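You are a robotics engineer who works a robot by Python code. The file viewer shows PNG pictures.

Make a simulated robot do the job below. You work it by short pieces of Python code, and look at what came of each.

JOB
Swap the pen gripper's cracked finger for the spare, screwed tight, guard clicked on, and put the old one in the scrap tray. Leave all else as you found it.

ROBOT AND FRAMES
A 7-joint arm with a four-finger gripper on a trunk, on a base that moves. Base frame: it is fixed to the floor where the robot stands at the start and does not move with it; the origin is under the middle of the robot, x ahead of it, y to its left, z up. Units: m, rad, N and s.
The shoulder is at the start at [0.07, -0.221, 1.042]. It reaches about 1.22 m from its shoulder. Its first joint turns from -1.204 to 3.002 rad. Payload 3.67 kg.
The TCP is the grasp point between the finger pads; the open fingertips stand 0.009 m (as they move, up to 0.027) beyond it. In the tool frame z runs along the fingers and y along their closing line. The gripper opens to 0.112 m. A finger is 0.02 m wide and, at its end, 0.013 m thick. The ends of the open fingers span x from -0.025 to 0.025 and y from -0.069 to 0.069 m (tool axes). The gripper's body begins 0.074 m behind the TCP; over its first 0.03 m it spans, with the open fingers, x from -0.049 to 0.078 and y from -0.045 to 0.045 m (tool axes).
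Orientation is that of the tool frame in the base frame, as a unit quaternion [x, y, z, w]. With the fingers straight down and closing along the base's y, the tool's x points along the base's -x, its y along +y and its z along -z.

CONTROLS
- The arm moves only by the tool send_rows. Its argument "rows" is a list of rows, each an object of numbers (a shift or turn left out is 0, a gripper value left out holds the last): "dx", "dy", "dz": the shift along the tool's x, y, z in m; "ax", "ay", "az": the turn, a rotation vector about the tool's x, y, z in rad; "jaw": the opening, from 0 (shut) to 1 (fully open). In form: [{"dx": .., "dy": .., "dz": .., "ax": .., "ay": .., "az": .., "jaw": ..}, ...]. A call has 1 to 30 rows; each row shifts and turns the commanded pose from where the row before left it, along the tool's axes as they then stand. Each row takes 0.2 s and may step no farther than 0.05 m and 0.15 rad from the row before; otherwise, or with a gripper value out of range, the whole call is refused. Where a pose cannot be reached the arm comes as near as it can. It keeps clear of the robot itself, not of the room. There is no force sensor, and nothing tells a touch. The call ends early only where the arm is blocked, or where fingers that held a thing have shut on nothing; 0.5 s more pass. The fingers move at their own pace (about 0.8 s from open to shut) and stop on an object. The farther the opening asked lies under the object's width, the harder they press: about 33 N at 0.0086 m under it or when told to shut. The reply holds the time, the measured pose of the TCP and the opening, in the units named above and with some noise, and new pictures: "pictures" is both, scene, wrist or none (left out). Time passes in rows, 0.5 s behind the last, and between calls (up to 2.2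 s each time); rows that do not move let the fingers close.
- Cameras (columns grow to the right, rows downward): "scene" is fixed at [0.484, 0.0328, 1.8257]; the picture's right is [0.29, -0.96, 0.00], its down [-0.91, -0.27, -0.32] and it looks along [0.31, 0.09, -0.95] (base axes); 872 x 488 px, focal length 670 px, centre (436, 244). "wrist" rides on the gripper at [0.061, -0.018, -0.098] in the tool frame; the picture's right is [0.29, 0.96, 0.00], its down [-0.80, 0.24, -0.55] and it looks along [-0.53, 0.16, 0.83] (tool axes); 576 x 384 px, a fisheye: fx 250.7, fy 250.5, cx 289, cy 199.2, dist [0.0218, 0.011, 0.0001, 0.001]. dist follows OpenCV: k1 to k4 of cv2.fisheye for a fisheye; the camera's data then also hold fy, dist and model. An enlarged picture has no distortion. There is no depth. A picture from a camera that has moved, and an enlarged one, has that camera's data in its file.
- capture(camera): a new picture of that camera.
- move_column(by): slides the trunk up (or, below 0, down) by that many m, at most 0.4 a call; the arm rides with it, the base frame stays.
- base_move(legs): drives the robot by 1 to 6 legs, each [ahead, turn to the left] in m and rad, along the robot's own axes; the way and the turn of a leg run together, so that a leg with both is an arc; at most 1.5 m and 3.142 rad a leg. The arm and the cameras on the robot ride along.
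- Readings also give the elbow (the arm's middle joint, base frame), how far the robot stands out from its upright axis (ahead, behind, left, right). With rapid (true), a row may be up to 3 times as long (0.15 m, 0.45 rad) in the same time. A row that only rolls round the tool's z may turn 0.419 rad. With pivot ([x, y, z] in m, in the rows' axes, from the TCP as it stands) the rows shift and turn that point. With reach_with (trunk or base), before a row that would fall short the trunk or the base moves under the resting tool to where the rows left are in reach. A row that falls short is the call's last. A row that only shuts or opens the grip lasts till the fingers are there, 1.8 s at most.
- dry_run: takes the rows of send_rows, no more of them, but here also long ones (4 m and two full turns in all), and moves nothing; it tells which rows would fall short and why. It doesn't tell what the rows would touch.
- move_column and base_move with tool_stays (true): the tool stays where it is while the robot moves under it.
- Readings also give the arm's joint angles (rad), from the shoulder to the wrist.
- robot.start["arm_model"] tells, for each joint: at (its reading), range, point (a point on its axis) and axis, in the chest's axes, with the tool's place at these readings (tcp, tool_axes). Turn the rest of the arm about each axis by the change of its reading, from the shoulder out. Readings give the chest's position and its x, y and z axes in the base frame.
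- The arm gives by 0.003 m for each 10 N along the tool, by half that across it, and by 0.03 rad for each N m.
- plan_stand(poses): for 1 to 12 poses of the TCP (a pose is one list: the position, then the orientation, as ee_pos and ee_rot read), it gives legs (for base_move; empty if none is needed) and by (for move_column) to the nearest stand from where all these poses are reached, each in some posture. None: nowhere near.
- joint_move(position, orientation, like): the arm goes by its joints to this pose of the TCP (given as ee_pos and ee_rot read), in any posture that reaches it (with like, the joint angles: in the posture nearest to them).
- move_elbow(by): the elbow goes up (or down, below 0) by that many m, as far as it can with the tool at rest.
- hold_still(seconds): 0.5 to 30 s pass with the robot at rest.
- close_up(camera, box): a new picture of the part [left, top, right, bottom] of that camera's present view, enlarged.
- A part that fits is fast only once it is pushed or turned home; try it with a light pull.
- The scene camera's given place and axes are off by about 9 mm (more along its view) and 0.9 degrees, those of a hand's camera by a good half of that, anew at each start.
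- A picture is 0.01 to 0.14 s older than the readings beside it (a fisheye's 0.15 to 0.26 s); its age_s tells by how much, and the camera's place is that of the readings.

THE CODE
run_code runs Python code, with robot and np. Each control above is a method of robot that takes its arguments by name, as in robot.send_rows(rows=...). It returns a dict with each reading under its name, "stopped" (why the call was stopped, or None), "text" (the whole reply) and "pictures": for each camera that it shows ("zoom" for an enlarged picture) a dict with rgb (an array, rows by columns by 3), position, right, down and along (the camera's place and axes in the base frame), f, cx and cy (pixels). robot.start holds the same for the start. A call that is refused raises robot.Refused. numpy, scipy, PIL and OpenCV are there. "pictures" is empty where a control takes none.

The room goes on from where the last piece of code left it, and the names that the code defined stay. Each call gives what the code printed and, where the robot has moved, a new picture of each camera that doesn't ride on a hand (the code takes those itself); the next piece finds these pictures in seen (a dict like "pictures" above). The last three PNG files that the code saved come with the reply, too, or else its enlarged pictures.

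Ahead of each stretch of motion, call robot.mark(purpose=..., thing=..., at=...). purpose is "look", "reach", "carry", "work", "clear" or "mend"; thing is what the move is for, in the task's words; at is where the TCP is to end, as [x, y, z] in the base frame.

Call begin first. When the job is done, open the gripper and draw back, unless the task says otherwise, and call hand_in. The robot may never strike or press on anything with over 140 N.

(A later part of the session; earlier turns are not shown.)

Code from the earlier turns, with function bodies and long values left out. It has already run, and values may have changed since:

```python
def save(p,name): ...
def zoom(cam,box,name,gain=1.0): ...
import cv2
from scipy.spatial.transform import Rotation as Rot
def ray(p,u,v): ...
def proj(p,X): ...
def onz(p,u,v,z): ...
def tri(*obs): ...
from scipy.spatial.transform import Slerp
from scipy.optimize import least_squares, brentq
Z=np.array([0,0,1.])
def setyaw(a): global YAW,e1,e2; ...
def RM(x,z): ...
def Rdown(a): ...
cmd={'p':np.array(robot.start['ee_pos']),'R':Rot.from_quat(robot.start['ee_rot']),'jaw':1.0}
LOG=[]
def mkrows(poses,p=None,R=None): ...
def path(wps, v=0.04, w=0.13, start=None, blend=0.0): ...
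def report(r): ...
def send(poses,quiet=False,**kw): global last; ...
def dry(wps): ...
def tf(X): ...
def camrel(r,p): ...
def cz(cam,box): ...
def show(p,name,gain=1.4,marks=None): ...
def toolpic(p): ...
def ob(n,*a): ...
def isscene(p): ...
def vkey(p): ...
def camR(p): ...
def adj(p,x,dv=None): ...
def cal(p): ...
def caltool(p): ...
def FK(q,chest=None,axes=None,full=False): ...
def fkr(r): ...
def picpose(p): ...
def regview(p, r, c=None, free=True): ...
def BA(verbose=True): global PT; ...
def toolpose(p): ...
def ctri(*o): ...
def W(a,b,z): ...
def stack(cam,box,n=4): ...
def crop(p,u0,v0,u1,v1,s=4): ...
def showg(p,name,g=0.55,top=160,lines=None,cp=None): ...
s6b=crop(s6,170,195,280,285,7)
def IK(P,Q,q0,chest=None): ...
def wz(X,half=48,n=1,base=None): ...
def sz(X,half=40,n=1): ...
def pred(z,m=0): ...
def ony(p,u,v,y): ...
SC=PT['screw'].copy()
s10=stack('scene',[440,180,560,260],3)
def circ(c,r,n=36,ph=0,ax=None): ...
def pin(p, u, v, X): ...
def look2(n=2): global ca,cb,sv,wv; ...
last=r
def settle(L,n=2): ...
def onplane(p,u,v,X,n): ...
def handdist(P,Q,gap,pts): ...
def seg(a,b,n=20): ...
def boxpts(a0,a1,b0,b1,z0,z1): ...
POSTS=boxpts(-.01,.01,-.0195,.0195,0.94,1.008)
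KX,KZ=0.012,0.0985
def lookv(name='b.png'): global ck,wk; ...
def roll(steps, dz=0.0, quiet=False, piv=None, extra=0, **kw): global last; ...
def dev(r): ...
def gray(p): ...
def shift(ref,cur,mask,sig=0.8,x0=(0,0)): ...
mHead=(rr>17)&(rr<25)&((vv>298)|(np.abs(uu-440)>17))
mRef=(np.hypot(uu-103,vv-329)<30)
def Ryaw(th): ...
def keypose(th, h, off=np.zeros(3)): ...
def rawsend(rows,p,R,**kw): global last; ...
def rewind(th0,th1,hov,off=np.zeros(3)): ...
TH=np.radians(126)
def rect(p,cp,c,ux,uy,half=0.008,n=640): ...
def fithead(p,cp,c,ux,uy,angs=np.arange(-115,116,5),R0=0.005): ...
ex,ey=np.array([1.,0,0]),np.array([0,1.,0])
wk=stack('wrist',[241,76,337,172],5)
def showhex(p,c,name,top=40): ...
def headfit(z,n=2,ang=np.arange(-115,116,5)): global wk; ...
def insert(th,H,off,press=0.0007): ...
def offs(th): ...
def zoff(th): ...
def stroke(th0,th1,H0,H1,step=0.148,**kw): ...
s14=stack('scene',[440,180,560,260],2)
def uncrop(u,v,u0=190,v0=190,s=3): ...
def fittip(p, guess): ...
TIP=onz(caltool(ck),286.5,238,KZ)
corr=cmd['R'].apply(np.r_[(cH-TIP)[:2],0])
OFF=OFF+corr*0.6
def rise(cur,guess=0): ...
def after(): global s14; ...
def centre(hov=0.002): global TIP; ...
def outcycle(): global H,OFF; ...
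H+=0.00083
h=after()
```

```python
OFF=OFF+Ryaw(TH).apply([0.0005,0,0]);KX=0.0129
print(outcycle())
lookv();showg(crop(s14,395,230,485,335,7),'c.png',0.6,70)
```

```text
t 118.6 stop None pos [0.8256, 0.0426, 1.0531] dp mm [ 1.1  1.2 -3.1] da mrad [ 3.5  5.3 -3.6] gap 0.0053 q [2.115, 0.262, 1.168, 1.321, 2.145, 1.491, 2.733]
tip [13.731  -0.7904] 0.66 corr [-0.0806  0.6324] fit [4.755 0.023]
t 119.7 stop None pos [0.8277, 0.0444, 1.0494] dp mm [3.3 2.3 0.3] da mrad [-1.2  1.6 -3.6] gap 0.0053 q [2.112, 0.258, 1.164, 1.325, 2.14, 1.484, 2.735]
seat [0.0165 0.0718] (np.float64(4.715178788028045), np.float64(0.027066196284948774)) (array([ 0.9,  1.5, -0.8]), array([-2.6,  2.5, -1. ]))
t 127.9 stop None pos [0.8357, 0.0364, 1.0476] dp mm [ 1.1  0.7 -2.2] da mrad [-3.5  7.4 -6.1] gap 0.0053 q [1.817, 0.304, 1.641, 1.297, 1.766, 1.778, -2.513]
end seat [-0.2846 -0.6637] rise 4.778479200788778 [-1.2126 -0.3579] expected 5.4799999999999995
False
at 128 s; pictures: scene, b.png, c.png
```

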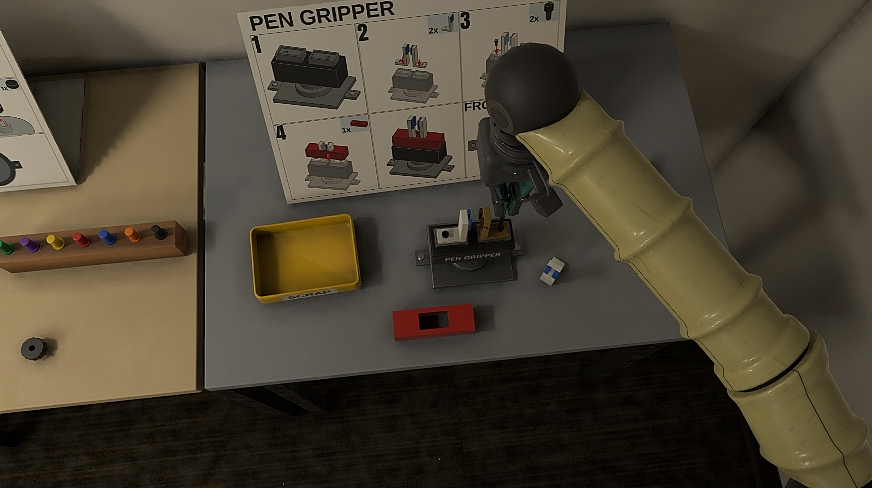

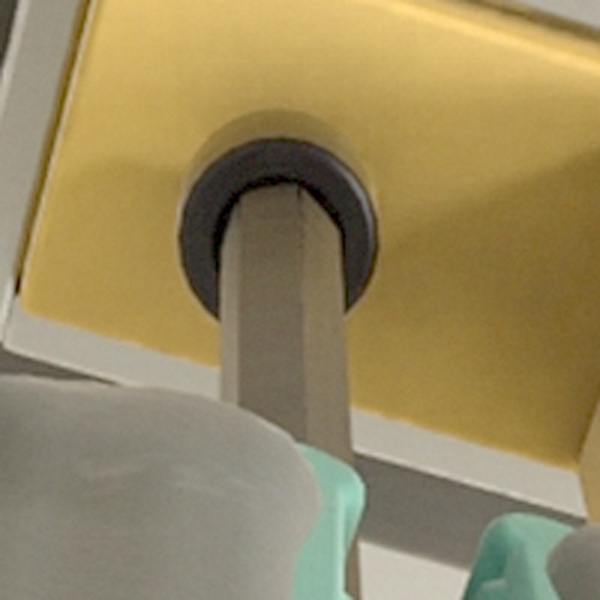

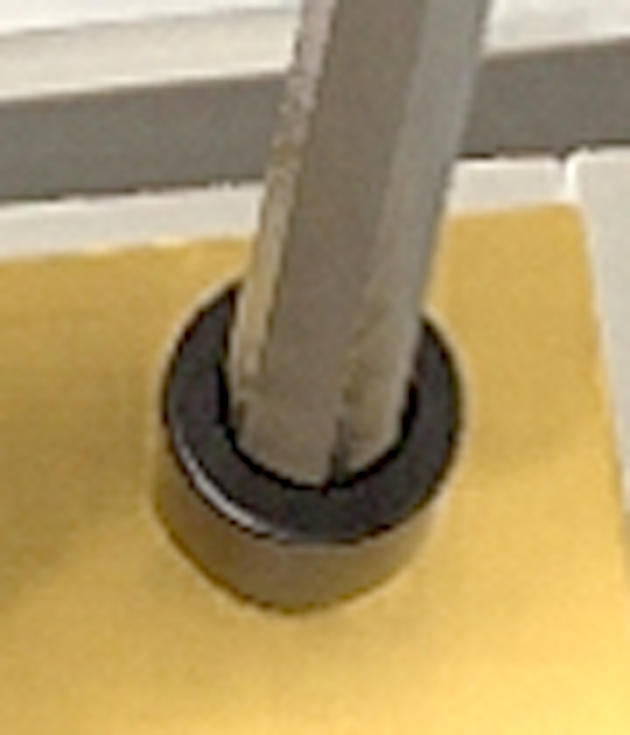

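```python
SL=onz(cal(s6b),385,297,SC[2]);print(tf(SL))
robot.mark(purpose='carry',thing='hex key, parked upright in the other screw head',at=(SL+0.095*Z+0.013*e1).tolist())
p=cmd['p']+cmd['R'].apply([-0.0003,-0.0007,0]);Rq=Ryaw(-np.pi+0.04)
r=send(settle([[p+0.0005*Z,Rq,None],[p+0.002*Z,Rq,None],[p+0.005*Z,Rq,None],[p+0.012*Z,Rq,None]],1))
lookv();s15=stack('scene',[440,180,560,260],2);showg(crop(s15,395,230,485,335,7),'c.png',0.6,70);print(rise(s15,0.0048))
```

```text
[-0.      0.0377  0.0985]
t 129.1 stop None pos [0.8365, 0.0386, 1.0583] dp mm [ 1.3  3.5 -3.5] da mrad [  3.9   0.7 -10.8] gap 0.0053 q [1.827, 0.304, 1.642, 1.29, 1.772, 1.775, -2.471]
(np.float64(4.3904739287391115), array([-0.8995, -0.2654]))
at 129 s; pictures: scene, b.png, c.png
```

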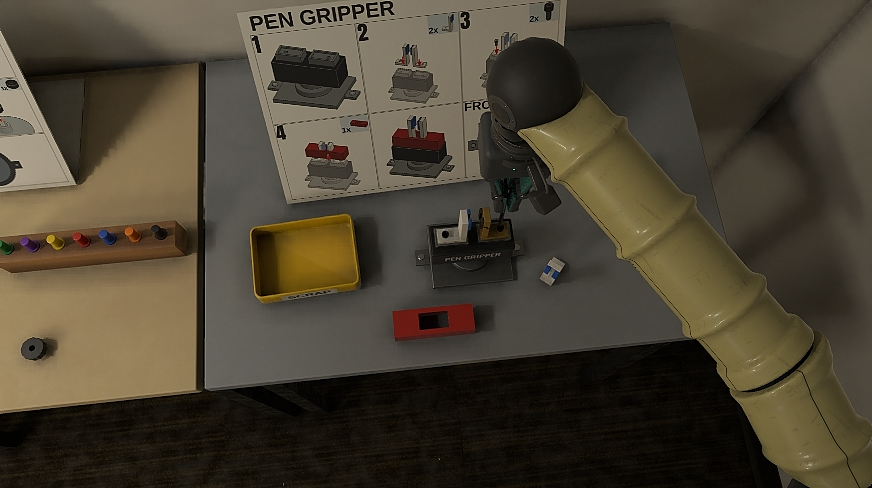

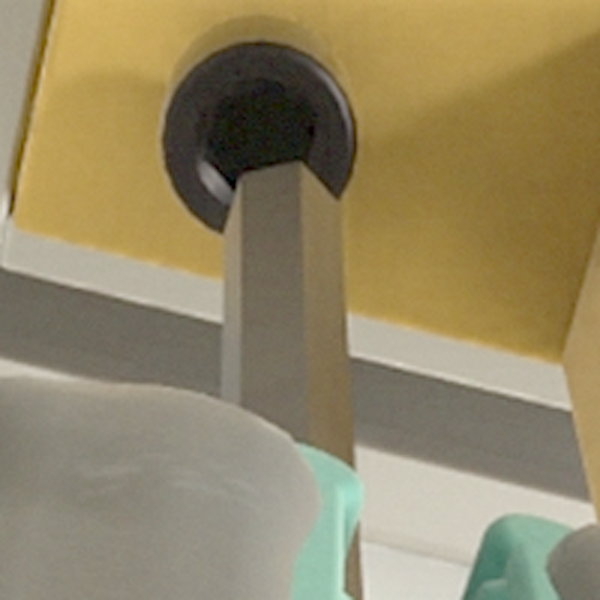

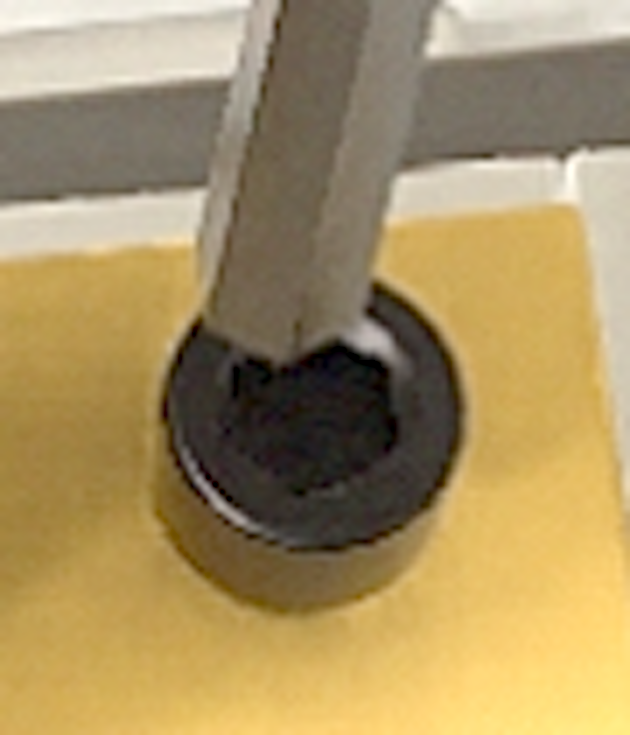

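```python
for c_,r_ in LOG[-22:]:
    P,Q=fkr(r_);print(r_['time_s'],((P-c_['p'])*1e3).round(1),((np.array(r_['ee_pos'])-c_['p'])*1e3).round(1),((Q*c_['R'].inv()).as_rotvec()*1e3).round(1),r_['chest position'],((FK(r_['joint angles'],[0.0003,0,1.0425])[0]-c_['p'])*1e3).round(1))
print(last['text'])
```

```text
57.5 [ 0.1 -0.2 -0.2] [-0.6  0.8  0.7] [-5.3  3.6  5.3] [0.0005, -0.0004, 1.0413] [-0.1  0.3  0.9]
62.1 [ 0.9  0.6 -0.7] [ 0.6  1.  -0.9] [ 4.3 -0.5 -0.4] [0.0002, -0.0006, 1.0411] [1.  1.2 0.8]
63.2 [1.  0.9 0.7] [-0.2  1.2  0.7] [ 5.4 -0.4  1.7] [0.0002, -0.0007, 1.0411] [1.1 1.6 2.3]
67.2 [0.1 0.6 0.6] [-0.6  0.8  0.5] [-2.1 -4.1 -3.6] [-0.0001, -0.0011, 1.0416] [0.5 1.8 1.4]
71.4 [-0.2  1.5  0.4] [ 0.6 -0.3  0.3] [-6.5  4.6  3.4] [-0.0003, -0.0002, 1.0418] [0.4 1.8 0.9]
76.1 [ 2.4  1.  -0.6] [ 2.7  1.7 -2.5] [ 5.5 -0.7 -0.5] [0.0017, -0.0005, 1.0437] [ 1.   1.5 -1.5]
77.2 [2.5 0.8 1.6] [ 1.5  0.6 -0.1] [5.5 0.9 0.1] [0.0013, -0.0006, 1.0438] [1.5 1.4 0.2]
81.4 [0.4 0.8 0.4] [ 0.2  0.6 -0.1] [-2.4  4.2 -4.2] [-0.0001, -0.0007, 1.0418] [0.8 1.5 1. ]
86.0 [-1.   0.7 -0.2] [-0.6  0.2  0.3] [-5.1  4.2 -1.7] [-0.0006, -0.0008, 1.0425] [-0.1  1.5 -0.3]
90.7 [ 0.8  0.1 -2.5] [ 2.3  0.6 -2.9] [ 2.5 -1.9 -2.2] [-0.0002, -0.0007, 1.0423] [ 1.3  0.8 -2. ]
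91.9 [0.5 1.1 1. ] [1.3 0.6 0.4] [ 6.4 -3.1 -2.5] [-0.0007, -0.0006, 1.0424] [1.5 1.6 1. ]
95.9 [ 0.5 -0.5  1. ] [0.8 0.7 0.3] [ -0.6   2.5 -10.5] [-0.0007, -0.0008, 1.0426] [1.5 0.3 0.8]
100.1 [ 0.3 -0.8  0.6] [0.2 0.2 0.9] [-3.3  4.1 -7.9] [-0.0009, -0.0008, 1.0422] [1.5 0.1 0.6]
104.7 [ 0.5 -0.5 -2.9] [ 1.5  0.1 -1.9] [ 5.6 -2.9 -4.6] [-0.0005, -0.0006, 1.0422] [ 1.3  0.1 -2.5]
105.7 [0.3 0.7 0.6] [ 1.8  0.8 -0.3] [-1.8 -2.8 -4.7] [-0.0009, -0.0008, 1.0423] [1.5 1.6 0.5]
109.7 [-1.   0.2 -0. ] [1.1 1.  0.3] [ 0.9  6.2 -6.3] [-0.0007, -0.0009, 1.0427] [ 0.   1.1 -0.3]
114.1 [ 0.4 -0.7 -0.6] [ 1.9  0.3 -0.6] [ 3.6  4.2 -6.3] [-0.0007, -0.0009, 1.0422] [ 1.4  0.2 -0.5]
118.6 [ 1.3 -0.  -3. ] [ 1.1  1.2 -3.1] [ 1.5  5.6 -4.2] [-0.0003, -0.0005, 1.0421] [ 1.9  0.5 -2.3]
119.7 [ 0.9  1.5 -0.8] [3.3 2.3 0.3] [-2.6  2.5 -1. ] [-0.0007, -0.0007, 1.0423] [ 1.9  2.2 -0.7]
123.7 [ 0.   0.8 -0.1] [ 1.3 -0.2 -0.6] [-0.2  0.6 -6.5] [-0.0008, -0.0009, 1.0423] [ 1.1  1.6 -0.1]
127.9 [-0.2  1.2 -0.7] [ 1.1  0.7 -2.2] [-3.7  7.3 -3.9] [-0.0008, -0.0008, 1.0421] [ 0.9  2.1 -0.5]
129.1 [ 1.3  1.8 -4.4] [ 1.3  3.5 -3.5] [  4.8   1.4 -10.8] [-0.0003, -0.0008, 1.0421] [ 1.9  2.4 -3.7]
time_s: 129.1
ee_pos: [0.8365, 0.0386, 1.0583]
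ee_rot: [-0.172, 0.985, 0.002, 0.0]
finger_gap: 0.0053
joint angles: [1.827, 0.304, 1.642, 1.29, 1.772, 1.775, -2.471]
elbow: [0.5597, -0.3419, 1.1731]
joints allow a turn about the tool's z of: [5.934, -0.524]
trunk travel left (down, up): [-0.49, 0.35]
robot x, y, heading: [-0.0022, -0.0008, 0.002]
stands out: [0.897, 0.28, 0.3, 0.427]
chest position: [-0.0003, -0.0008, 1.0421]
chest axes: [[1.0, 0.0002, -0.0003], [-0.0002, 1.0, 0.0004], [0.0003, -0.0004, 1.0]]
at 129 s; pictures: none, as the robot has not moved
```

```python
AX=SL.copy();KX=0.0135
pH,Rq=keypose(-np.pi,0.004)
p=cmd['p']
r=send(settle(path([(np.r_[p[:2],1.112],Rq,None,0.028),(np.r_[(p*0.75+pH*0.25)[:2],1.128],Rq,None),(np.r_[(p*0.25+pH*0.75)[:2],1.128],Rq,None,0.03),(np.r_[pH[:2],1.112],Rq,None),(pH+0.012*Z,Rq,None,0.025),(pH,Rq,None,0.006)])),pictures='wrist');regview(r['pictures']['wrist'],r,cmd);print(dev(r))
c=headfit(KZ+0.003,4);t_,sc=fittip(wk,TIP);print(c[0]*1e3,c[1:],t_*1e3,sc);ck=crop(wk,190,190,390,390,3);showg(ck,'b.png',0.55,120);showhex(wk,c[0],'a.png')
s16=stack('scene',[385,180,505,260],3);u,v=proj(cal(s16),SL).astype(int);cb=crop(s16,u-45,v-65,u+45,v+40,7);showg(cb,'c.png',0.6,100);print(proj(cal(cb),SL))
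```

```text
t 131.6 stop None pos [0.8083, 0.1063, 1.049] dp mm [ 2.9  0.9 -3. ] da mrad [ 2.   0.4 -6.1] gap 0.0053 q [1.861, 0.223, 1.585, 1.309, 1.827, 1.717, -2.426]
(array([ 1. ,  2.3, -3.2]), array([ 1.3,  0.6, -5.1]))
[ 15.487   -0.8085 101.5   ] (np.float64(4.806265992140637), np.float64(0.03019114529097866)) [13.681  -0.9404 98.5   ] 0.7354948508995663
[318.5 461.5]
at 132 s; pictures: scene, b.png, a.png, c.png
```

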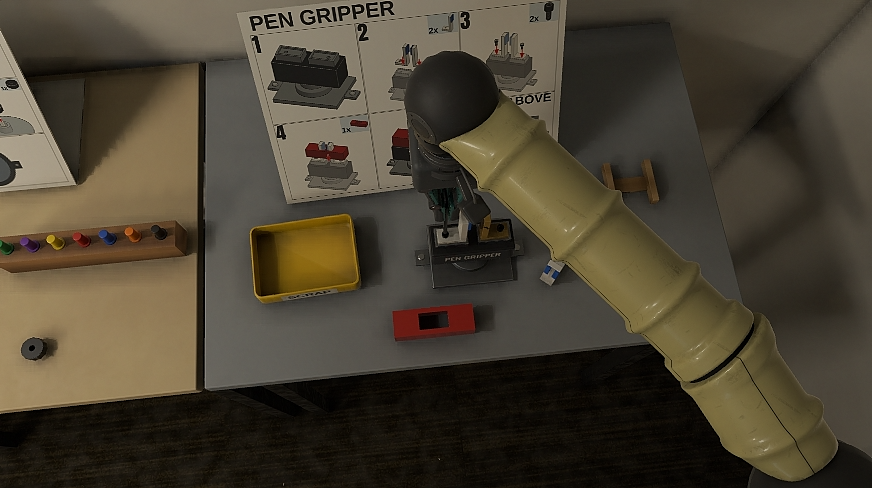

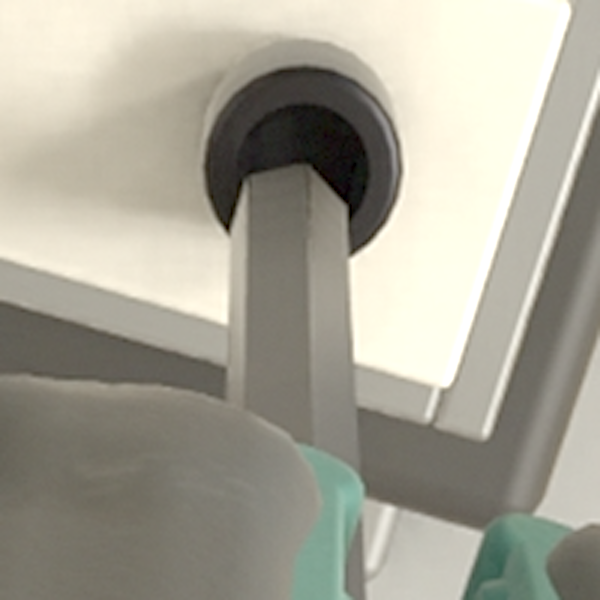

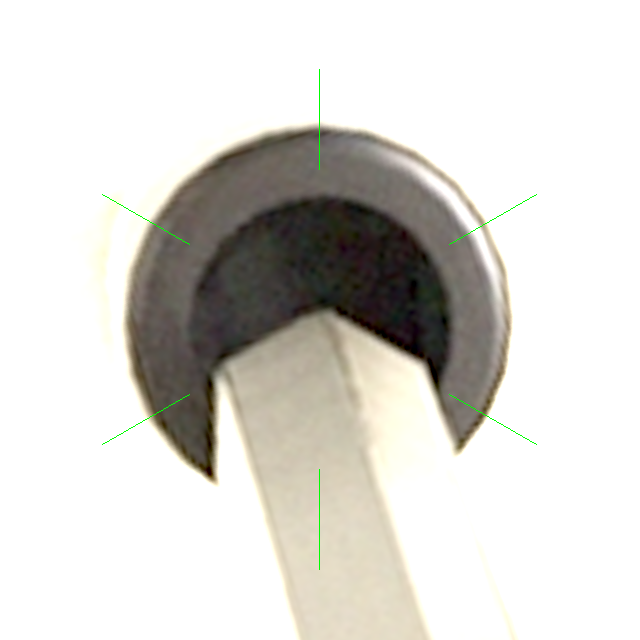

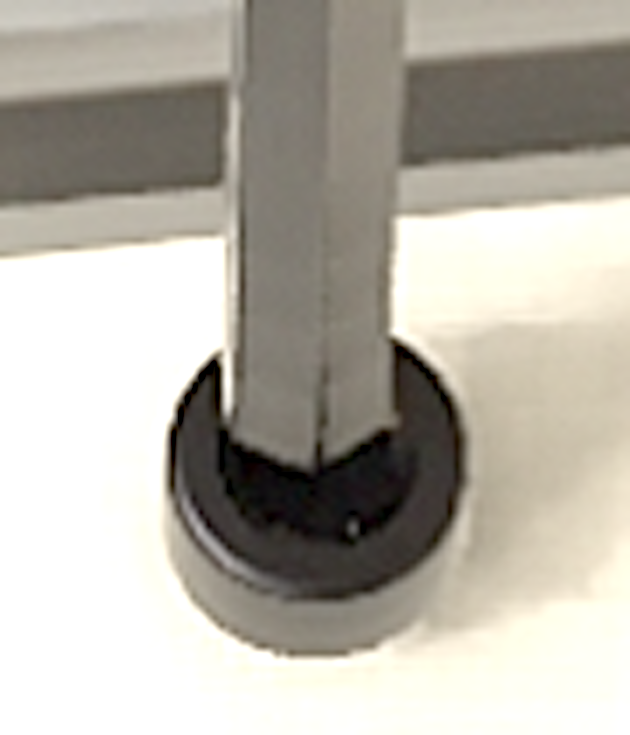

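```python
TIP=t_
def meas(r,p=None):
    L=[fkr(r)[0],np.array(r['ee_pos'])]+([] if p is None else [picpose(p)[0]]);return np.mean(L,0)
def resync(p=None,g=1.0):
    d=meas(last,p)-cmd['p'];cmd['p']=cmd['p']+g*d;print('resync mm',(d*1e3).round(1))
resync(wk)
hov=cmd['p'][2]-KZ-SL[2];print(hov)
cH=onz(caltool(wk),*proj(caltool(wk),c[0]),KZ+hov);corr=cmd['R'].apply(np.r_[(cH-TIP)[:2],0]);print(corr)
p=cmd['p']+corr
r=send(settle([[p+0.0003*Z,Rq,None],[p,Rq,None],[p-(hov+0.001)*Z,Rq,None],[p-(hov+0.003)*Z,Rq,None],[p-(hov+0.0045)*Z,Rq,None]],2))
c=headfit(KZ-0.0033);print('seat',(c[0]-TIP)[:2]*1e3,c[1:],dev(r));lookv()
s16=stack('scene',[385,180,505,260],2);cb=crop(s16,u-45,v-65,u+45,v+40,7);showg(cb,'c.png',0.6,100)
```

```text
resync mm [ 1.9  1.1 -3.2]
0.0007941348874354048
[-0.0021 -0.0009  0.    ]
t 133.1 stop None pos [0.8054, 0.1052, 1.045] dp mm [ 0.2 -0.3  1.5] da mrad [ 0.   0.  -6.1] gap 0.0053 q [1.859, 0.227, 1.581, 1.319, 1.824, 1.712, -2.419]
seat [-0.0291 -0.1731] (np.float64(4.755131578474155), np.float64(0.02386876389961312)) (array([-0.1,  0.8,  1.3]), array([-0.7, -1.6, -8. ]))
at 133 s; pictures: scene, b.png, c.png
```

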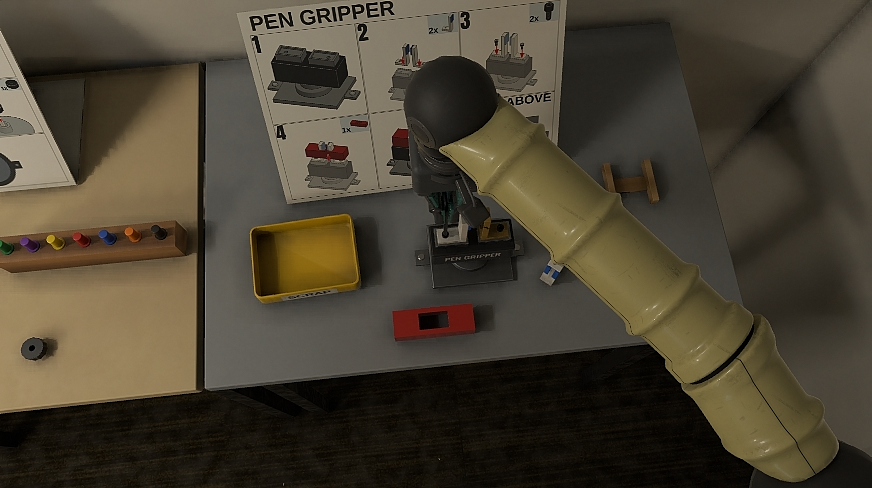

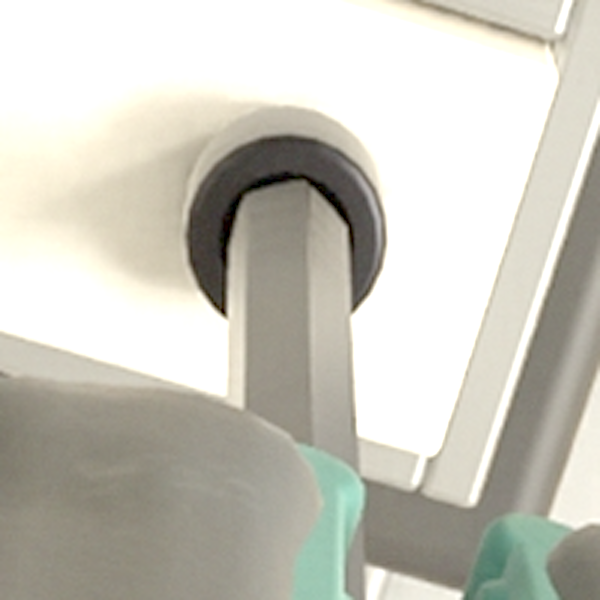

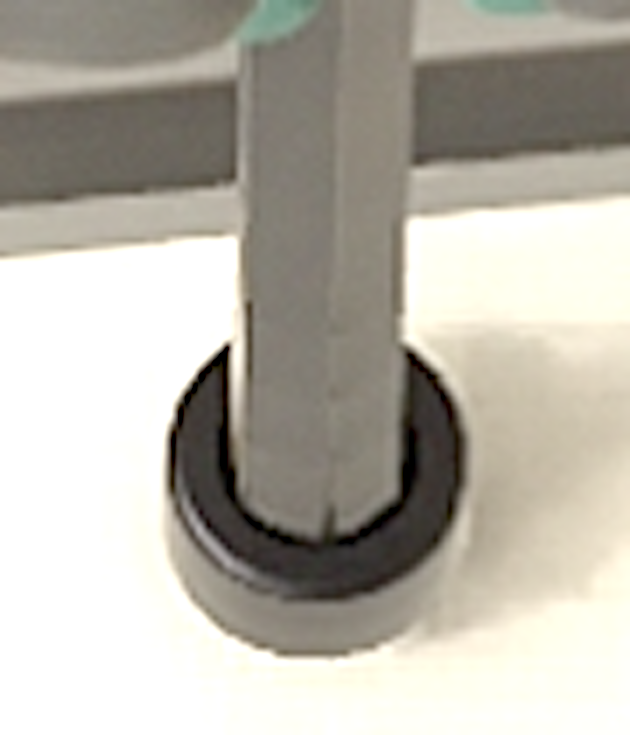

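```python
BL=SL-0.0033*Z
def about(c,rot,p=None,R=None):
    p=cmd['p'] if p is None else p;R=cmd['R'] if R is None else R;return c+rot.apply(p-c),rot*R
L=[[*about(BL+0.001*Z,Rot.from_rotvec(np.radians(a)*e2)),None] for a in (1.4,2.8,4.0,4.0)]
pPark,RPark=L[-1][0],L[-1][1]
r=send(L)
robot.mark(purpose='clear',thing='hex key',at=(pPark+0.035*Z).tolist())
r=send(settle([[pPark,RPark,0.2]],1));
wv=stack('wrist',[225,95,355,235],1);showg(wv,'a.png',0.55,200)
s17=stack('scene',[385,180,505,260],1);showg(s17,'c.png',0.6,160)
```

```text
t 134.0 stop None pos [0.8107, 0.1085, 1.0437] dp mm [-0.7  0.4  1.4] da mrad [ 2.1 -2.1 -3.7] gap 0.0053 q [1.854, 0.192, 1.576, 1.244, 1.859, 1.768, -2.456]
t 134.8 stop None pos [0.8109, 0.1095, 1.0416] dp mm [-0.5  1.4 -0.7] da mrad [ 0.9 -6.4 -3.7] gap 0.0221 q [1.852, 0.194, 1.576, 1.25, 1.857, 1.763, -2.454]
at 135 s; pictures: scene, a.png, c.png
```

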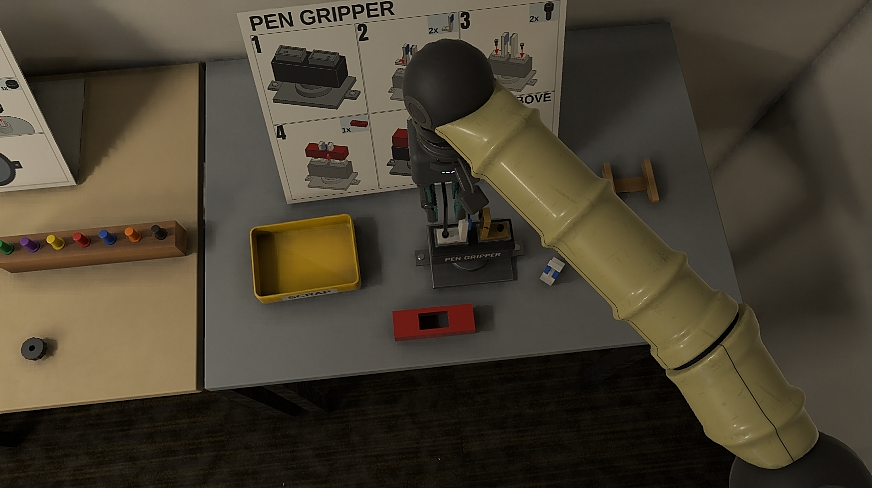

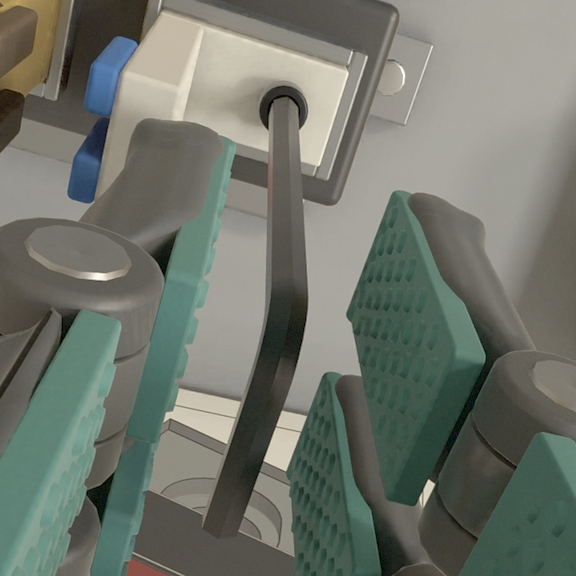

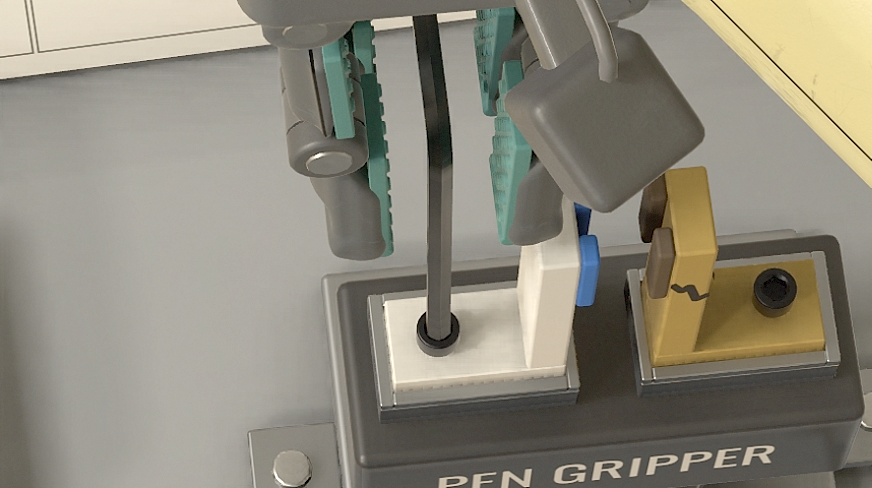

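```python
leanB=Rot.from_rotvec(np.radians(4.7)*e2)
top=BL+leanB.apply(0.091*Z);KEYP=np.r_[seg(BL,top,40),seg(top,top+leanB.apply(0.033*e1))]
Rs=Ryaw(np.radians(-115));SX=0.0165
Shead=SC+0.0045*Z
pS=Shead-Rs.apply([SX,0,0.0265-0.007])
r=send(path([(pPark+RPark.apply([0,0,-0.038]),RPark,None,0.02)]),quiet=True)
robot.mark(purpose='reach',thing='loose screw',at=pS.tolist())
pth=path([(np.r_[pS[:2],1.075]-0.004*e2,Rs,0.18),(pS+0.03*Z-0.002*e2,Rs,None,0.025),(pS+0.016*Z,Rs,None,0.008)],w=0.145)
print([round(float(handdist(p,Q,0.022,KEYP))*1e3-2.9,1) for p,Q,_ in pth],handdist(pS,Rs,0.02,KEYP));print([round(float(handdist(p,Q,0.022,POSTS))*1e3,1) for p,Q,_ in pth],handdist(pS,Rs,0.02,POSTS))
if min(handdist(p,Q,0.022,np.r_[KEYP,POSTS]) for p,Q,_ in pth)>0.003:
    r=send(settle(pth),pictures='wrist');regview(r['pictures']['wrist'],r,cmd);print(dev(r))
    wv=stack('wrist',[225,95,355,235],2);showg(wv,'a.png',0.55,200)
    s18=stack('scene',[440,180,560,260],1);showg(s18,'c.png',0.6,160)
```

```text
[13.6, 12.9, 12.6, 16.1, 24.3, 34.8, 46.7, 59.6, 57.8, 52.9, 48.3, 42.1, 36.2] 0.02976720714645932
[45.0, 44.1, 43.3, 42.7, 42.2, 41.5, 40.8, 40.7, 17.7, 6.5, 5.9, 5.0, 3.1] 0.0030742816012088725
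t 139.0 stop None pos [0.833, 0.02, 0.9886] dp mm [-1.6  0.6 -0.9] da mrad [ 0.4 -4.5 -7.5] gap 0.0188 q [1.892, 0.351, 1.407, 1.382, 1.871, 1.578, -1.391]
(array([-1.2,  1.4, -1. ]), array([-0.7, -4.7, -5.2]))
at 139 s; pictures: scene, a.png, c.png
```

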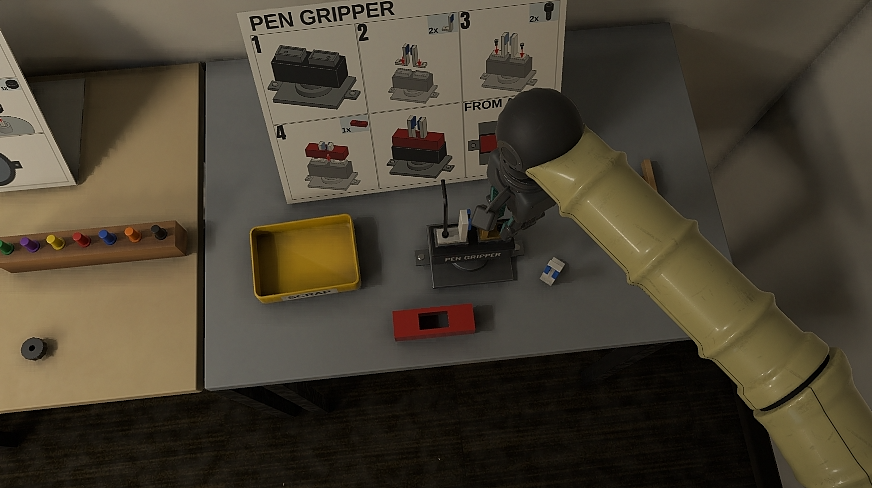

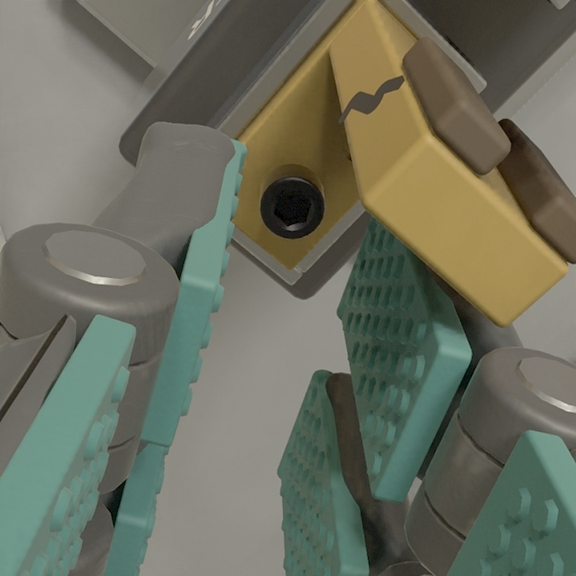

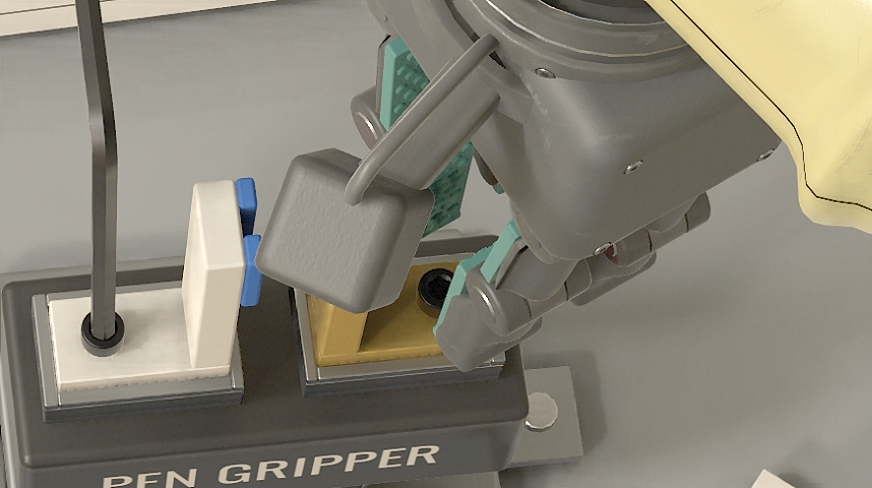

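```python
resync(wv,0.7)
zt=meas(last,wv)[2]-Shead[2];st=onz(caltool(wv),293,208,zt);print(st*1e3,onz(caltool(wv),503,324,meas(last,wv)[2]-1.008)*1e3)
SX=0.0175
pS=cmd['p']+Rs.apply([st[0]-SX,st[1]+0.0003,0]);pS[2]=Shead[2]+0.0195
r=send(path([(pS,Rs,None)],v=0.006)+[[pS,Rs,None],[pS,Rs,0.0]]+[[pS,Rs,None]])
wv=stack('wrist',[235,95,355,215],1);showg(wv,'a.png',0.55,200)
if 0.008<r['finger_gap']<0.012:
    robot.mark(purpose='carry',thing='loose screw',at=(pS+0.018*Z).tolist())
    r=send(settle(path([(pS+0.008*Z,Rs,None,0.002),(pS+0.018*Z-0.0005*e2,Rs,None,0.005)])));print(dev(r))
    wS=stack('wrist',[235,95,355,215],3);showg(wS,'b.png',0.55,200)
```

```text
resync mm [-1.2  0.6 -1. ]
[15.7741 -0.1876 34.4792] [ 29.615   15.7525 -19.5167]
t 140.6 stop None pos [0.8357, 0.0191, 0.9734] dp mm [ 0.6  0.3 -0.1] da mrad [ 2.3 -5.2 -7.5] gap 0.0102 q [1.878, 0.354, 1.398, 1.389, 1.862, 1.56, -1.391]
t 142.5 stop None pos [0.8364, 0.0185, 0.9912] dp mm [ 1.1  0.2 -0.3] da mrad [-1.4 -3.7 -7.5] gap 0.0102 q [1.895, 0.351, 1.405, 1.375, 1.874, 1.58, -1.398]
(array([ 0.4,  0.5, -0.7]), array([-0.8, -4.4, -5.5]))
at 143 s; pictures: scene, a.png, b.png
```

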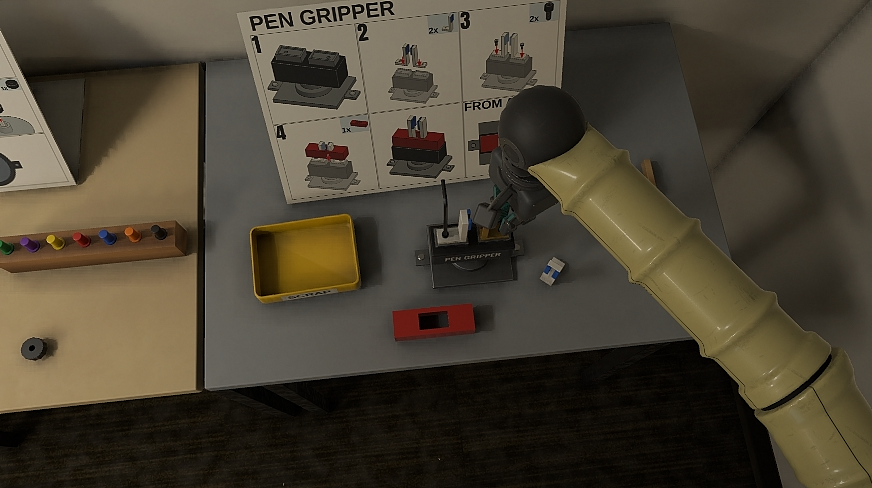

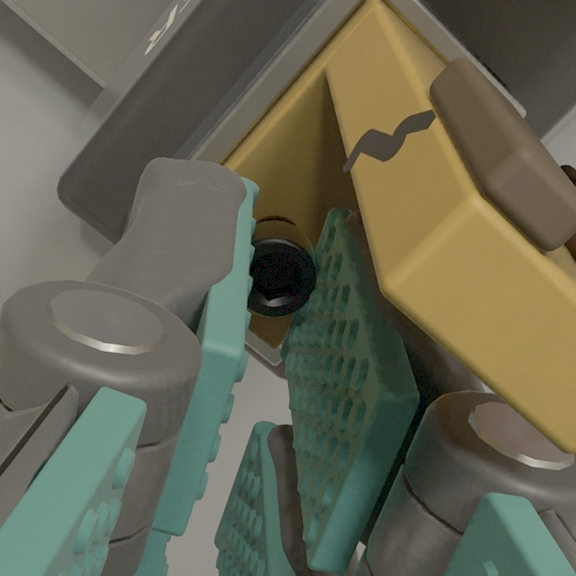

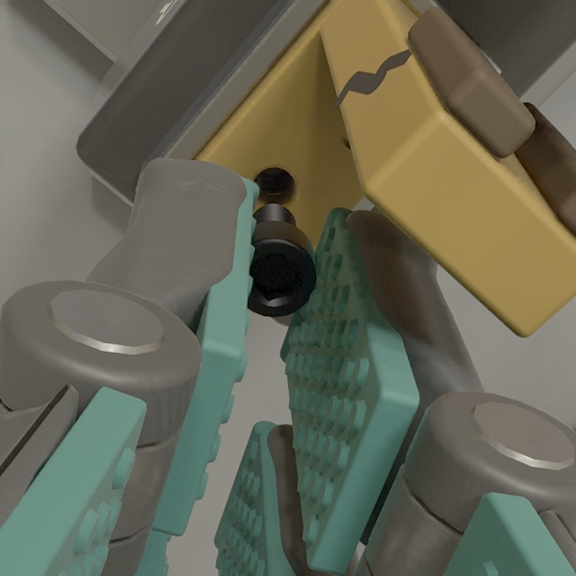

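```python
cs=crop(wS,215,150,335,330,4);ct=caltool(cs)
hT=onz(caltool(wS),279,277.5,0.0195);print(hT*1e3)
axs=(ex,ey)
showg(cs,'a.png',0.5,120)
showg(cs,'b.png',0.5,120,lines=[circ(hT,0.0049,ax=axs),circ(hT+[0,0,0.006],0.005,ax=axs),circ(hT+[0,0,0.0175],0.003,ax=axs)],cp=ct)
zf=meas(last,wS)[2]-0.9436;print('hole',onz(caltool(wS),274.5,187,zf)*1e3)
print(tf(PT['spHole']),tf(PT['spA']),tf(PT['spB']),tf(PT['spC']))
dS=PT['spA']-PT['spC'];print(np.degrees(np.arctan2(dS@e2,dS@e1)));dS=PT['spA']-PT['spB'];print(np.degrees(np.arctan2(dS@e2,dS@e1))-90)
```

```text
[17.265   0.3708 19.5   ]
hole [18.8783 -0.1974 47.0094]
[-0.0349 -0.1252  0.0075] [-0.0203 -0.1246  0.0074] [-0.0329 -0.1397  0.0074] [-0.0498 -0.0999  0.0005]
-39.96358978493673
-39.77716000040469
at 143 s; pictures: a.png, b.png
```

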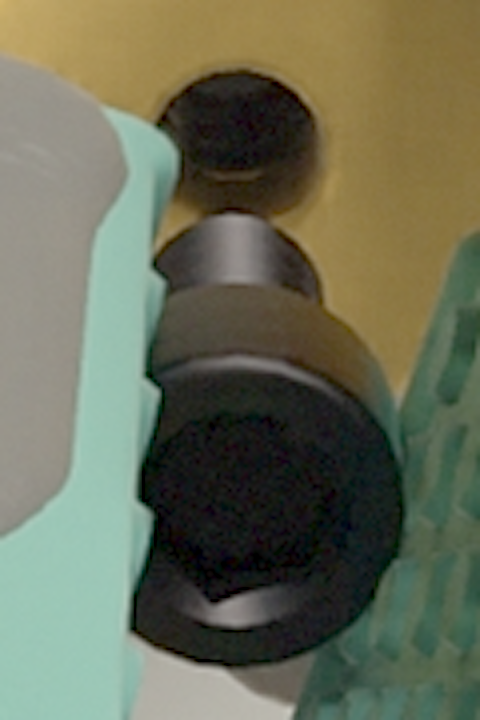

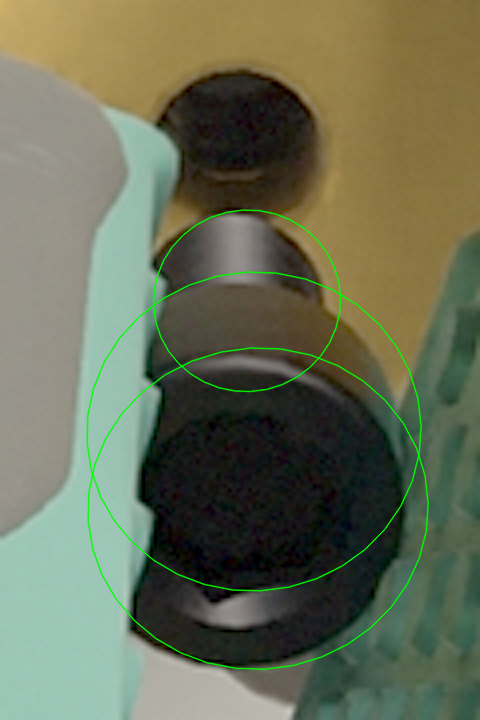

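```python
sT=onz(ct,235,299,0.037);print(sT*1e3,onz(ct,242,510,0.0195)*1e3)
SPY=np.radians(-39.9);su=np.cos(SPY)*e1+np.sin(SPY)*e2;sv_=np.cross(Z,su);HO=PT['spHole'].copy()
SPARE=np.array([HO+a*su+b*sv_+z*Z for a in np.linspace(-0.032,-0.0185,4) for b in np.linspace(-.01,.01,5) for z in np.linspace(0,0.065,14)])
Rs2=Ryaw(np.radians(-165))
pS2=HO+0.005*Z-Rs2.apply(sT)
robot.mark(purpose='carry',thing='loose screw',at=(pS2-0.012*Z).tolist())
sl=Slerp([0,1],Rot.concatenate([Rs,Rs2]))
pth=path([(cmd['p']-0.02*e2+0.004*Z,sl(0.1),None),(np.r_[pS2[:2],0.975]+0.006*su,Rs2,None),(pS2+0.015*Z+0.002*su,Rs2,None,0.025),(pS2,Rs2,None,0.008)],w=0.14)
print([round(float(handdist(p,Q,0.0102,np.r_[SPARE,POSTS,KEYP]))*1e3,1) for p,Q,_ in pth])
r=send(settle(pth),pictures='wrist');regview(r['pictures']['wrist'],r,cmd);print(dev(r))
wS2=stack('wrist',[235,95,355,215],3);cs=crop(wS2,215,150,335,330,4);showg(cs,'a.png',0.5,160);showg(wS2,'b.png',0.6,220)
s19=stack('scene',[500,225,620,305],2);showg(s19,'c.png',0.6,160)
```

```text
[17.2315 -0.0056 37.    ] [17.1787 -0.07   19.5   ]
[20.2, 23.8, 32.1, 35.7, 33.0, 30.4, 26.6, 10.2, 7.8, 6.6, 4.7, 3.8]
t 145.5 stop None pos [0.8401, -0.0603, 0.902] dp mm [-0.6  1.   1.5] da mrad [ 3.9  2.3 -6.7] gap 0.0102 q [1.773, 0.49, 1.419, 1.471, 1.758, 1.532, -2.306]
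(array([-1.3,  2.1,  0. ]), array([ 4.3,  2.3, -6.4]))
at 145 s; pictures: scene, a.png, b.png, c.png
```

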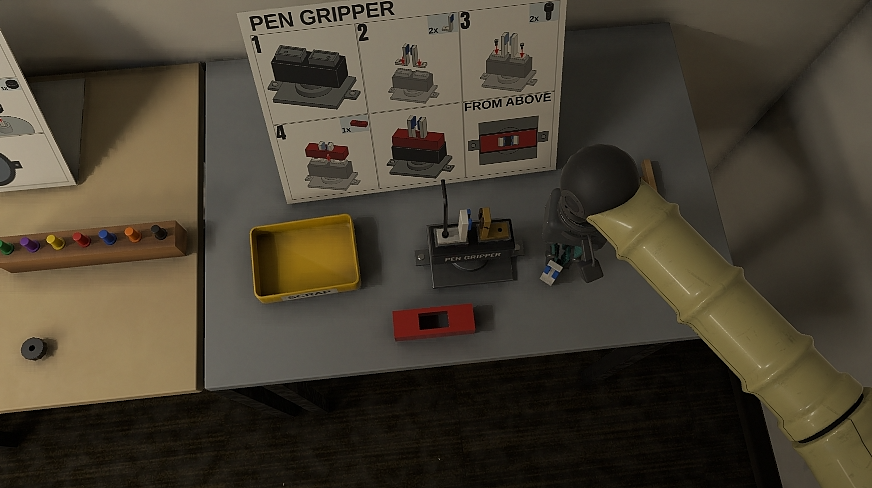

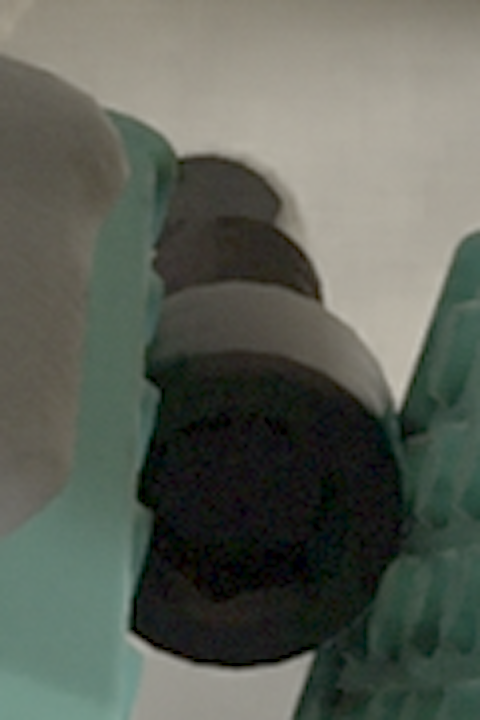

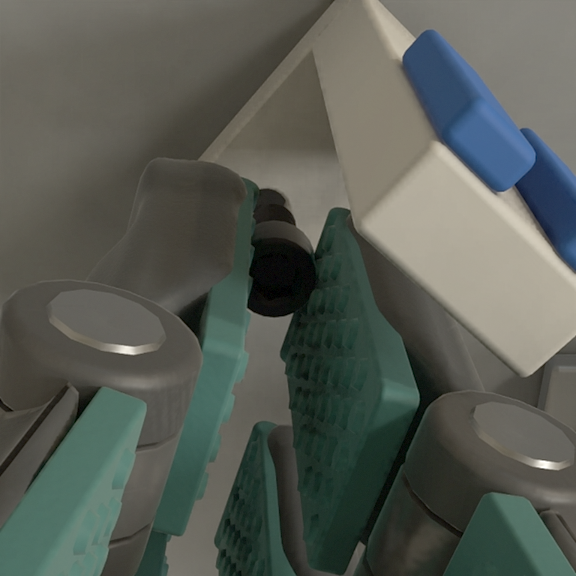

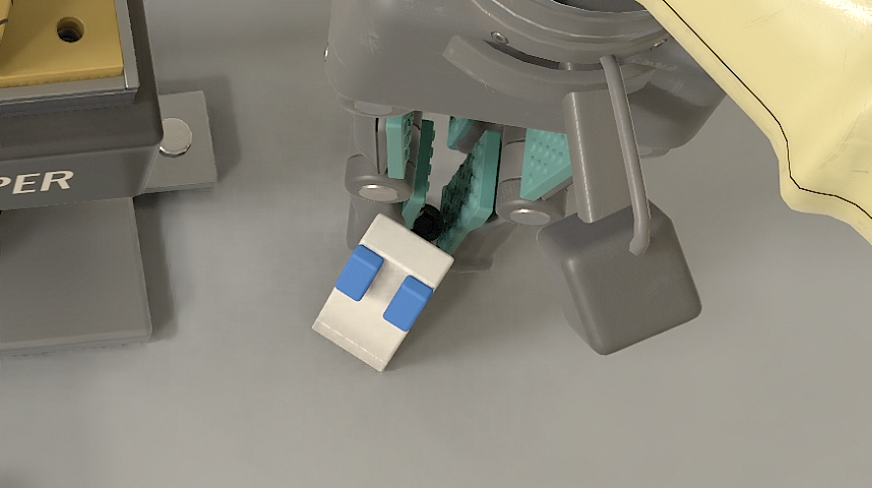

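```python
zf=meas(last,wS2)[2]-HO[2];ct=caltool(cs)
hc=onz(ct,209,245,zf);print(hc*1e3,(hc-sT)*1e3)
showg(cs,'a.png',0.5,160,lines=[circ(hc,0.0033,ax=axs),circ(hc+[0,0,0.0075],0.0033,ax=axs),circ(sT,0.003,ax=axs)],cp=ct)
z0=0.04701
for a,b,dz in [((322,30),(316,50),0),((366,195),(358,229),0.064),((527,336),(527,377),0.064)]:
    print((onz(caltool(wS2),*b,zf-dz)-onz(caltool(wS),*a,z0-dz)+np.array([0.01888,-0.0002,z0]))*1e3)
print((onz(cal(s19),426,222,HO[2]+zf-0.0195)-HO)@np.c_[Rs2.apply(ex),Rs2.apply(ey)]*1e3)
```

```text
[16.97   -0.7358 42.2716] [-0.2615 -0.7302  5.2716]
[17.2669 -0.6855 42.2716]
[17.6447 -0.8083 42.2716]
[17.3323 -0.5522 42.2716]
[-0.2354  0.4167]
at 145 s; pictures: a.png
```

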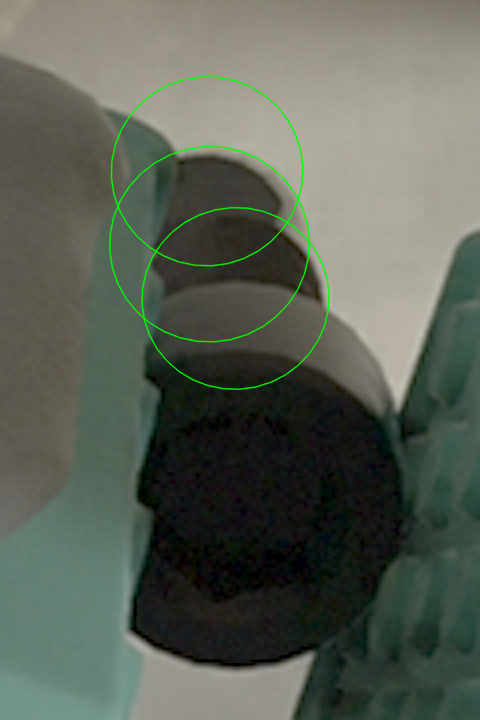

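```python
p=cmd['p']+Rs2.apply([0,-0.0007,0]);zf0=zf
r=send(settle([[p-0.002*Z,Rs2,None],[p-0.004*Z,Rs2,None]]));print(dev(r))
wS3=stack('wrist',[235,95,355,215],2);cs=crop(wS3,215,150,335,330,4);showg(cs,'a.png',0.5,160);showg(wS3,'b.png',0.6,220)
def track(a,b,u,v,h=14,s=45):
    A=gray(a).astype(np.float32);B=gray(b).astype(np.float32);u,v=int(u),int(v)
    t=A[v-h:v+h+1,u-h:u+h+1];v0,u0=max(0,v-h-s),max(0,u-h-s);m=cv2.matchTemplate(B[v0:v+h+s+1,u0:u+h+s+1],t,cv2.TM_CCOEFF_NORMED)
    j,i=np.unravel_index(m.argmax(),m.shape);f=lambda l,c,r:0.5*(l-r)/(l-2*c+r)
    di=f(*m[j,i-1:i+2]) if 0<i<m.shape[1]-1 else 0;dj=f(*m[j-1:j+2,i]) if 0<j<m.shape[0]-1 else 0
    return u0+i+di+h,v0+j+dj+h,m.max()
def motion(a,b,pts):
    # shift of the scene in the tool frame between two wrist pictures; pts (u,v,z in tool)
    X=[onz(caltool(a),u,v,z) for u,v,z in pts];o=[track(a,b,u,v) for u,v,z in pts]
    s=least_squares(lambda d:np.ravel([proj(caltool(b),x+d*1e-3)-q[:2] for x,q in zip(X,o)]),np.zeros(3),loss='soft_l1');print('match',np.round([q[2] for q in o],2),'res',np.abs(s.fun).max().round(2));return s.x*1e-3
PTS=[(316,50,zf),(358,229,zf-0.064),(527,377,zf-0.064),(436,142,zf-0.064),(403,62,zf-0.042)]
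d=motion(wS2,wS3,PTS);print(d*1e3,(np.array([0.01715,-0.0007,zf0])+d-sT)*1e3)
```

```text
t 146.3 stop None pos [0.8404, -0.061, 0.8967] dp mm [-0.4  1.   0.2] da mrad [ 3.9  2.3 -6.7] gap 0.0102 q [1.77, 0.492, 1.415, 1.471, 1.754, 1.529, -2.307]
(array([-0.6,  0.3, -0.3]), array([ 1.5,  2.3, -8. ]))
match [0.96 0.99 0.98 1.   1.  ] res 0.67
[ 0.4117  0.1206 -4.1677] [ 0.3302 -0.5738  1.1039]
at 146 s; pictures: scene, a.png, b.png
```

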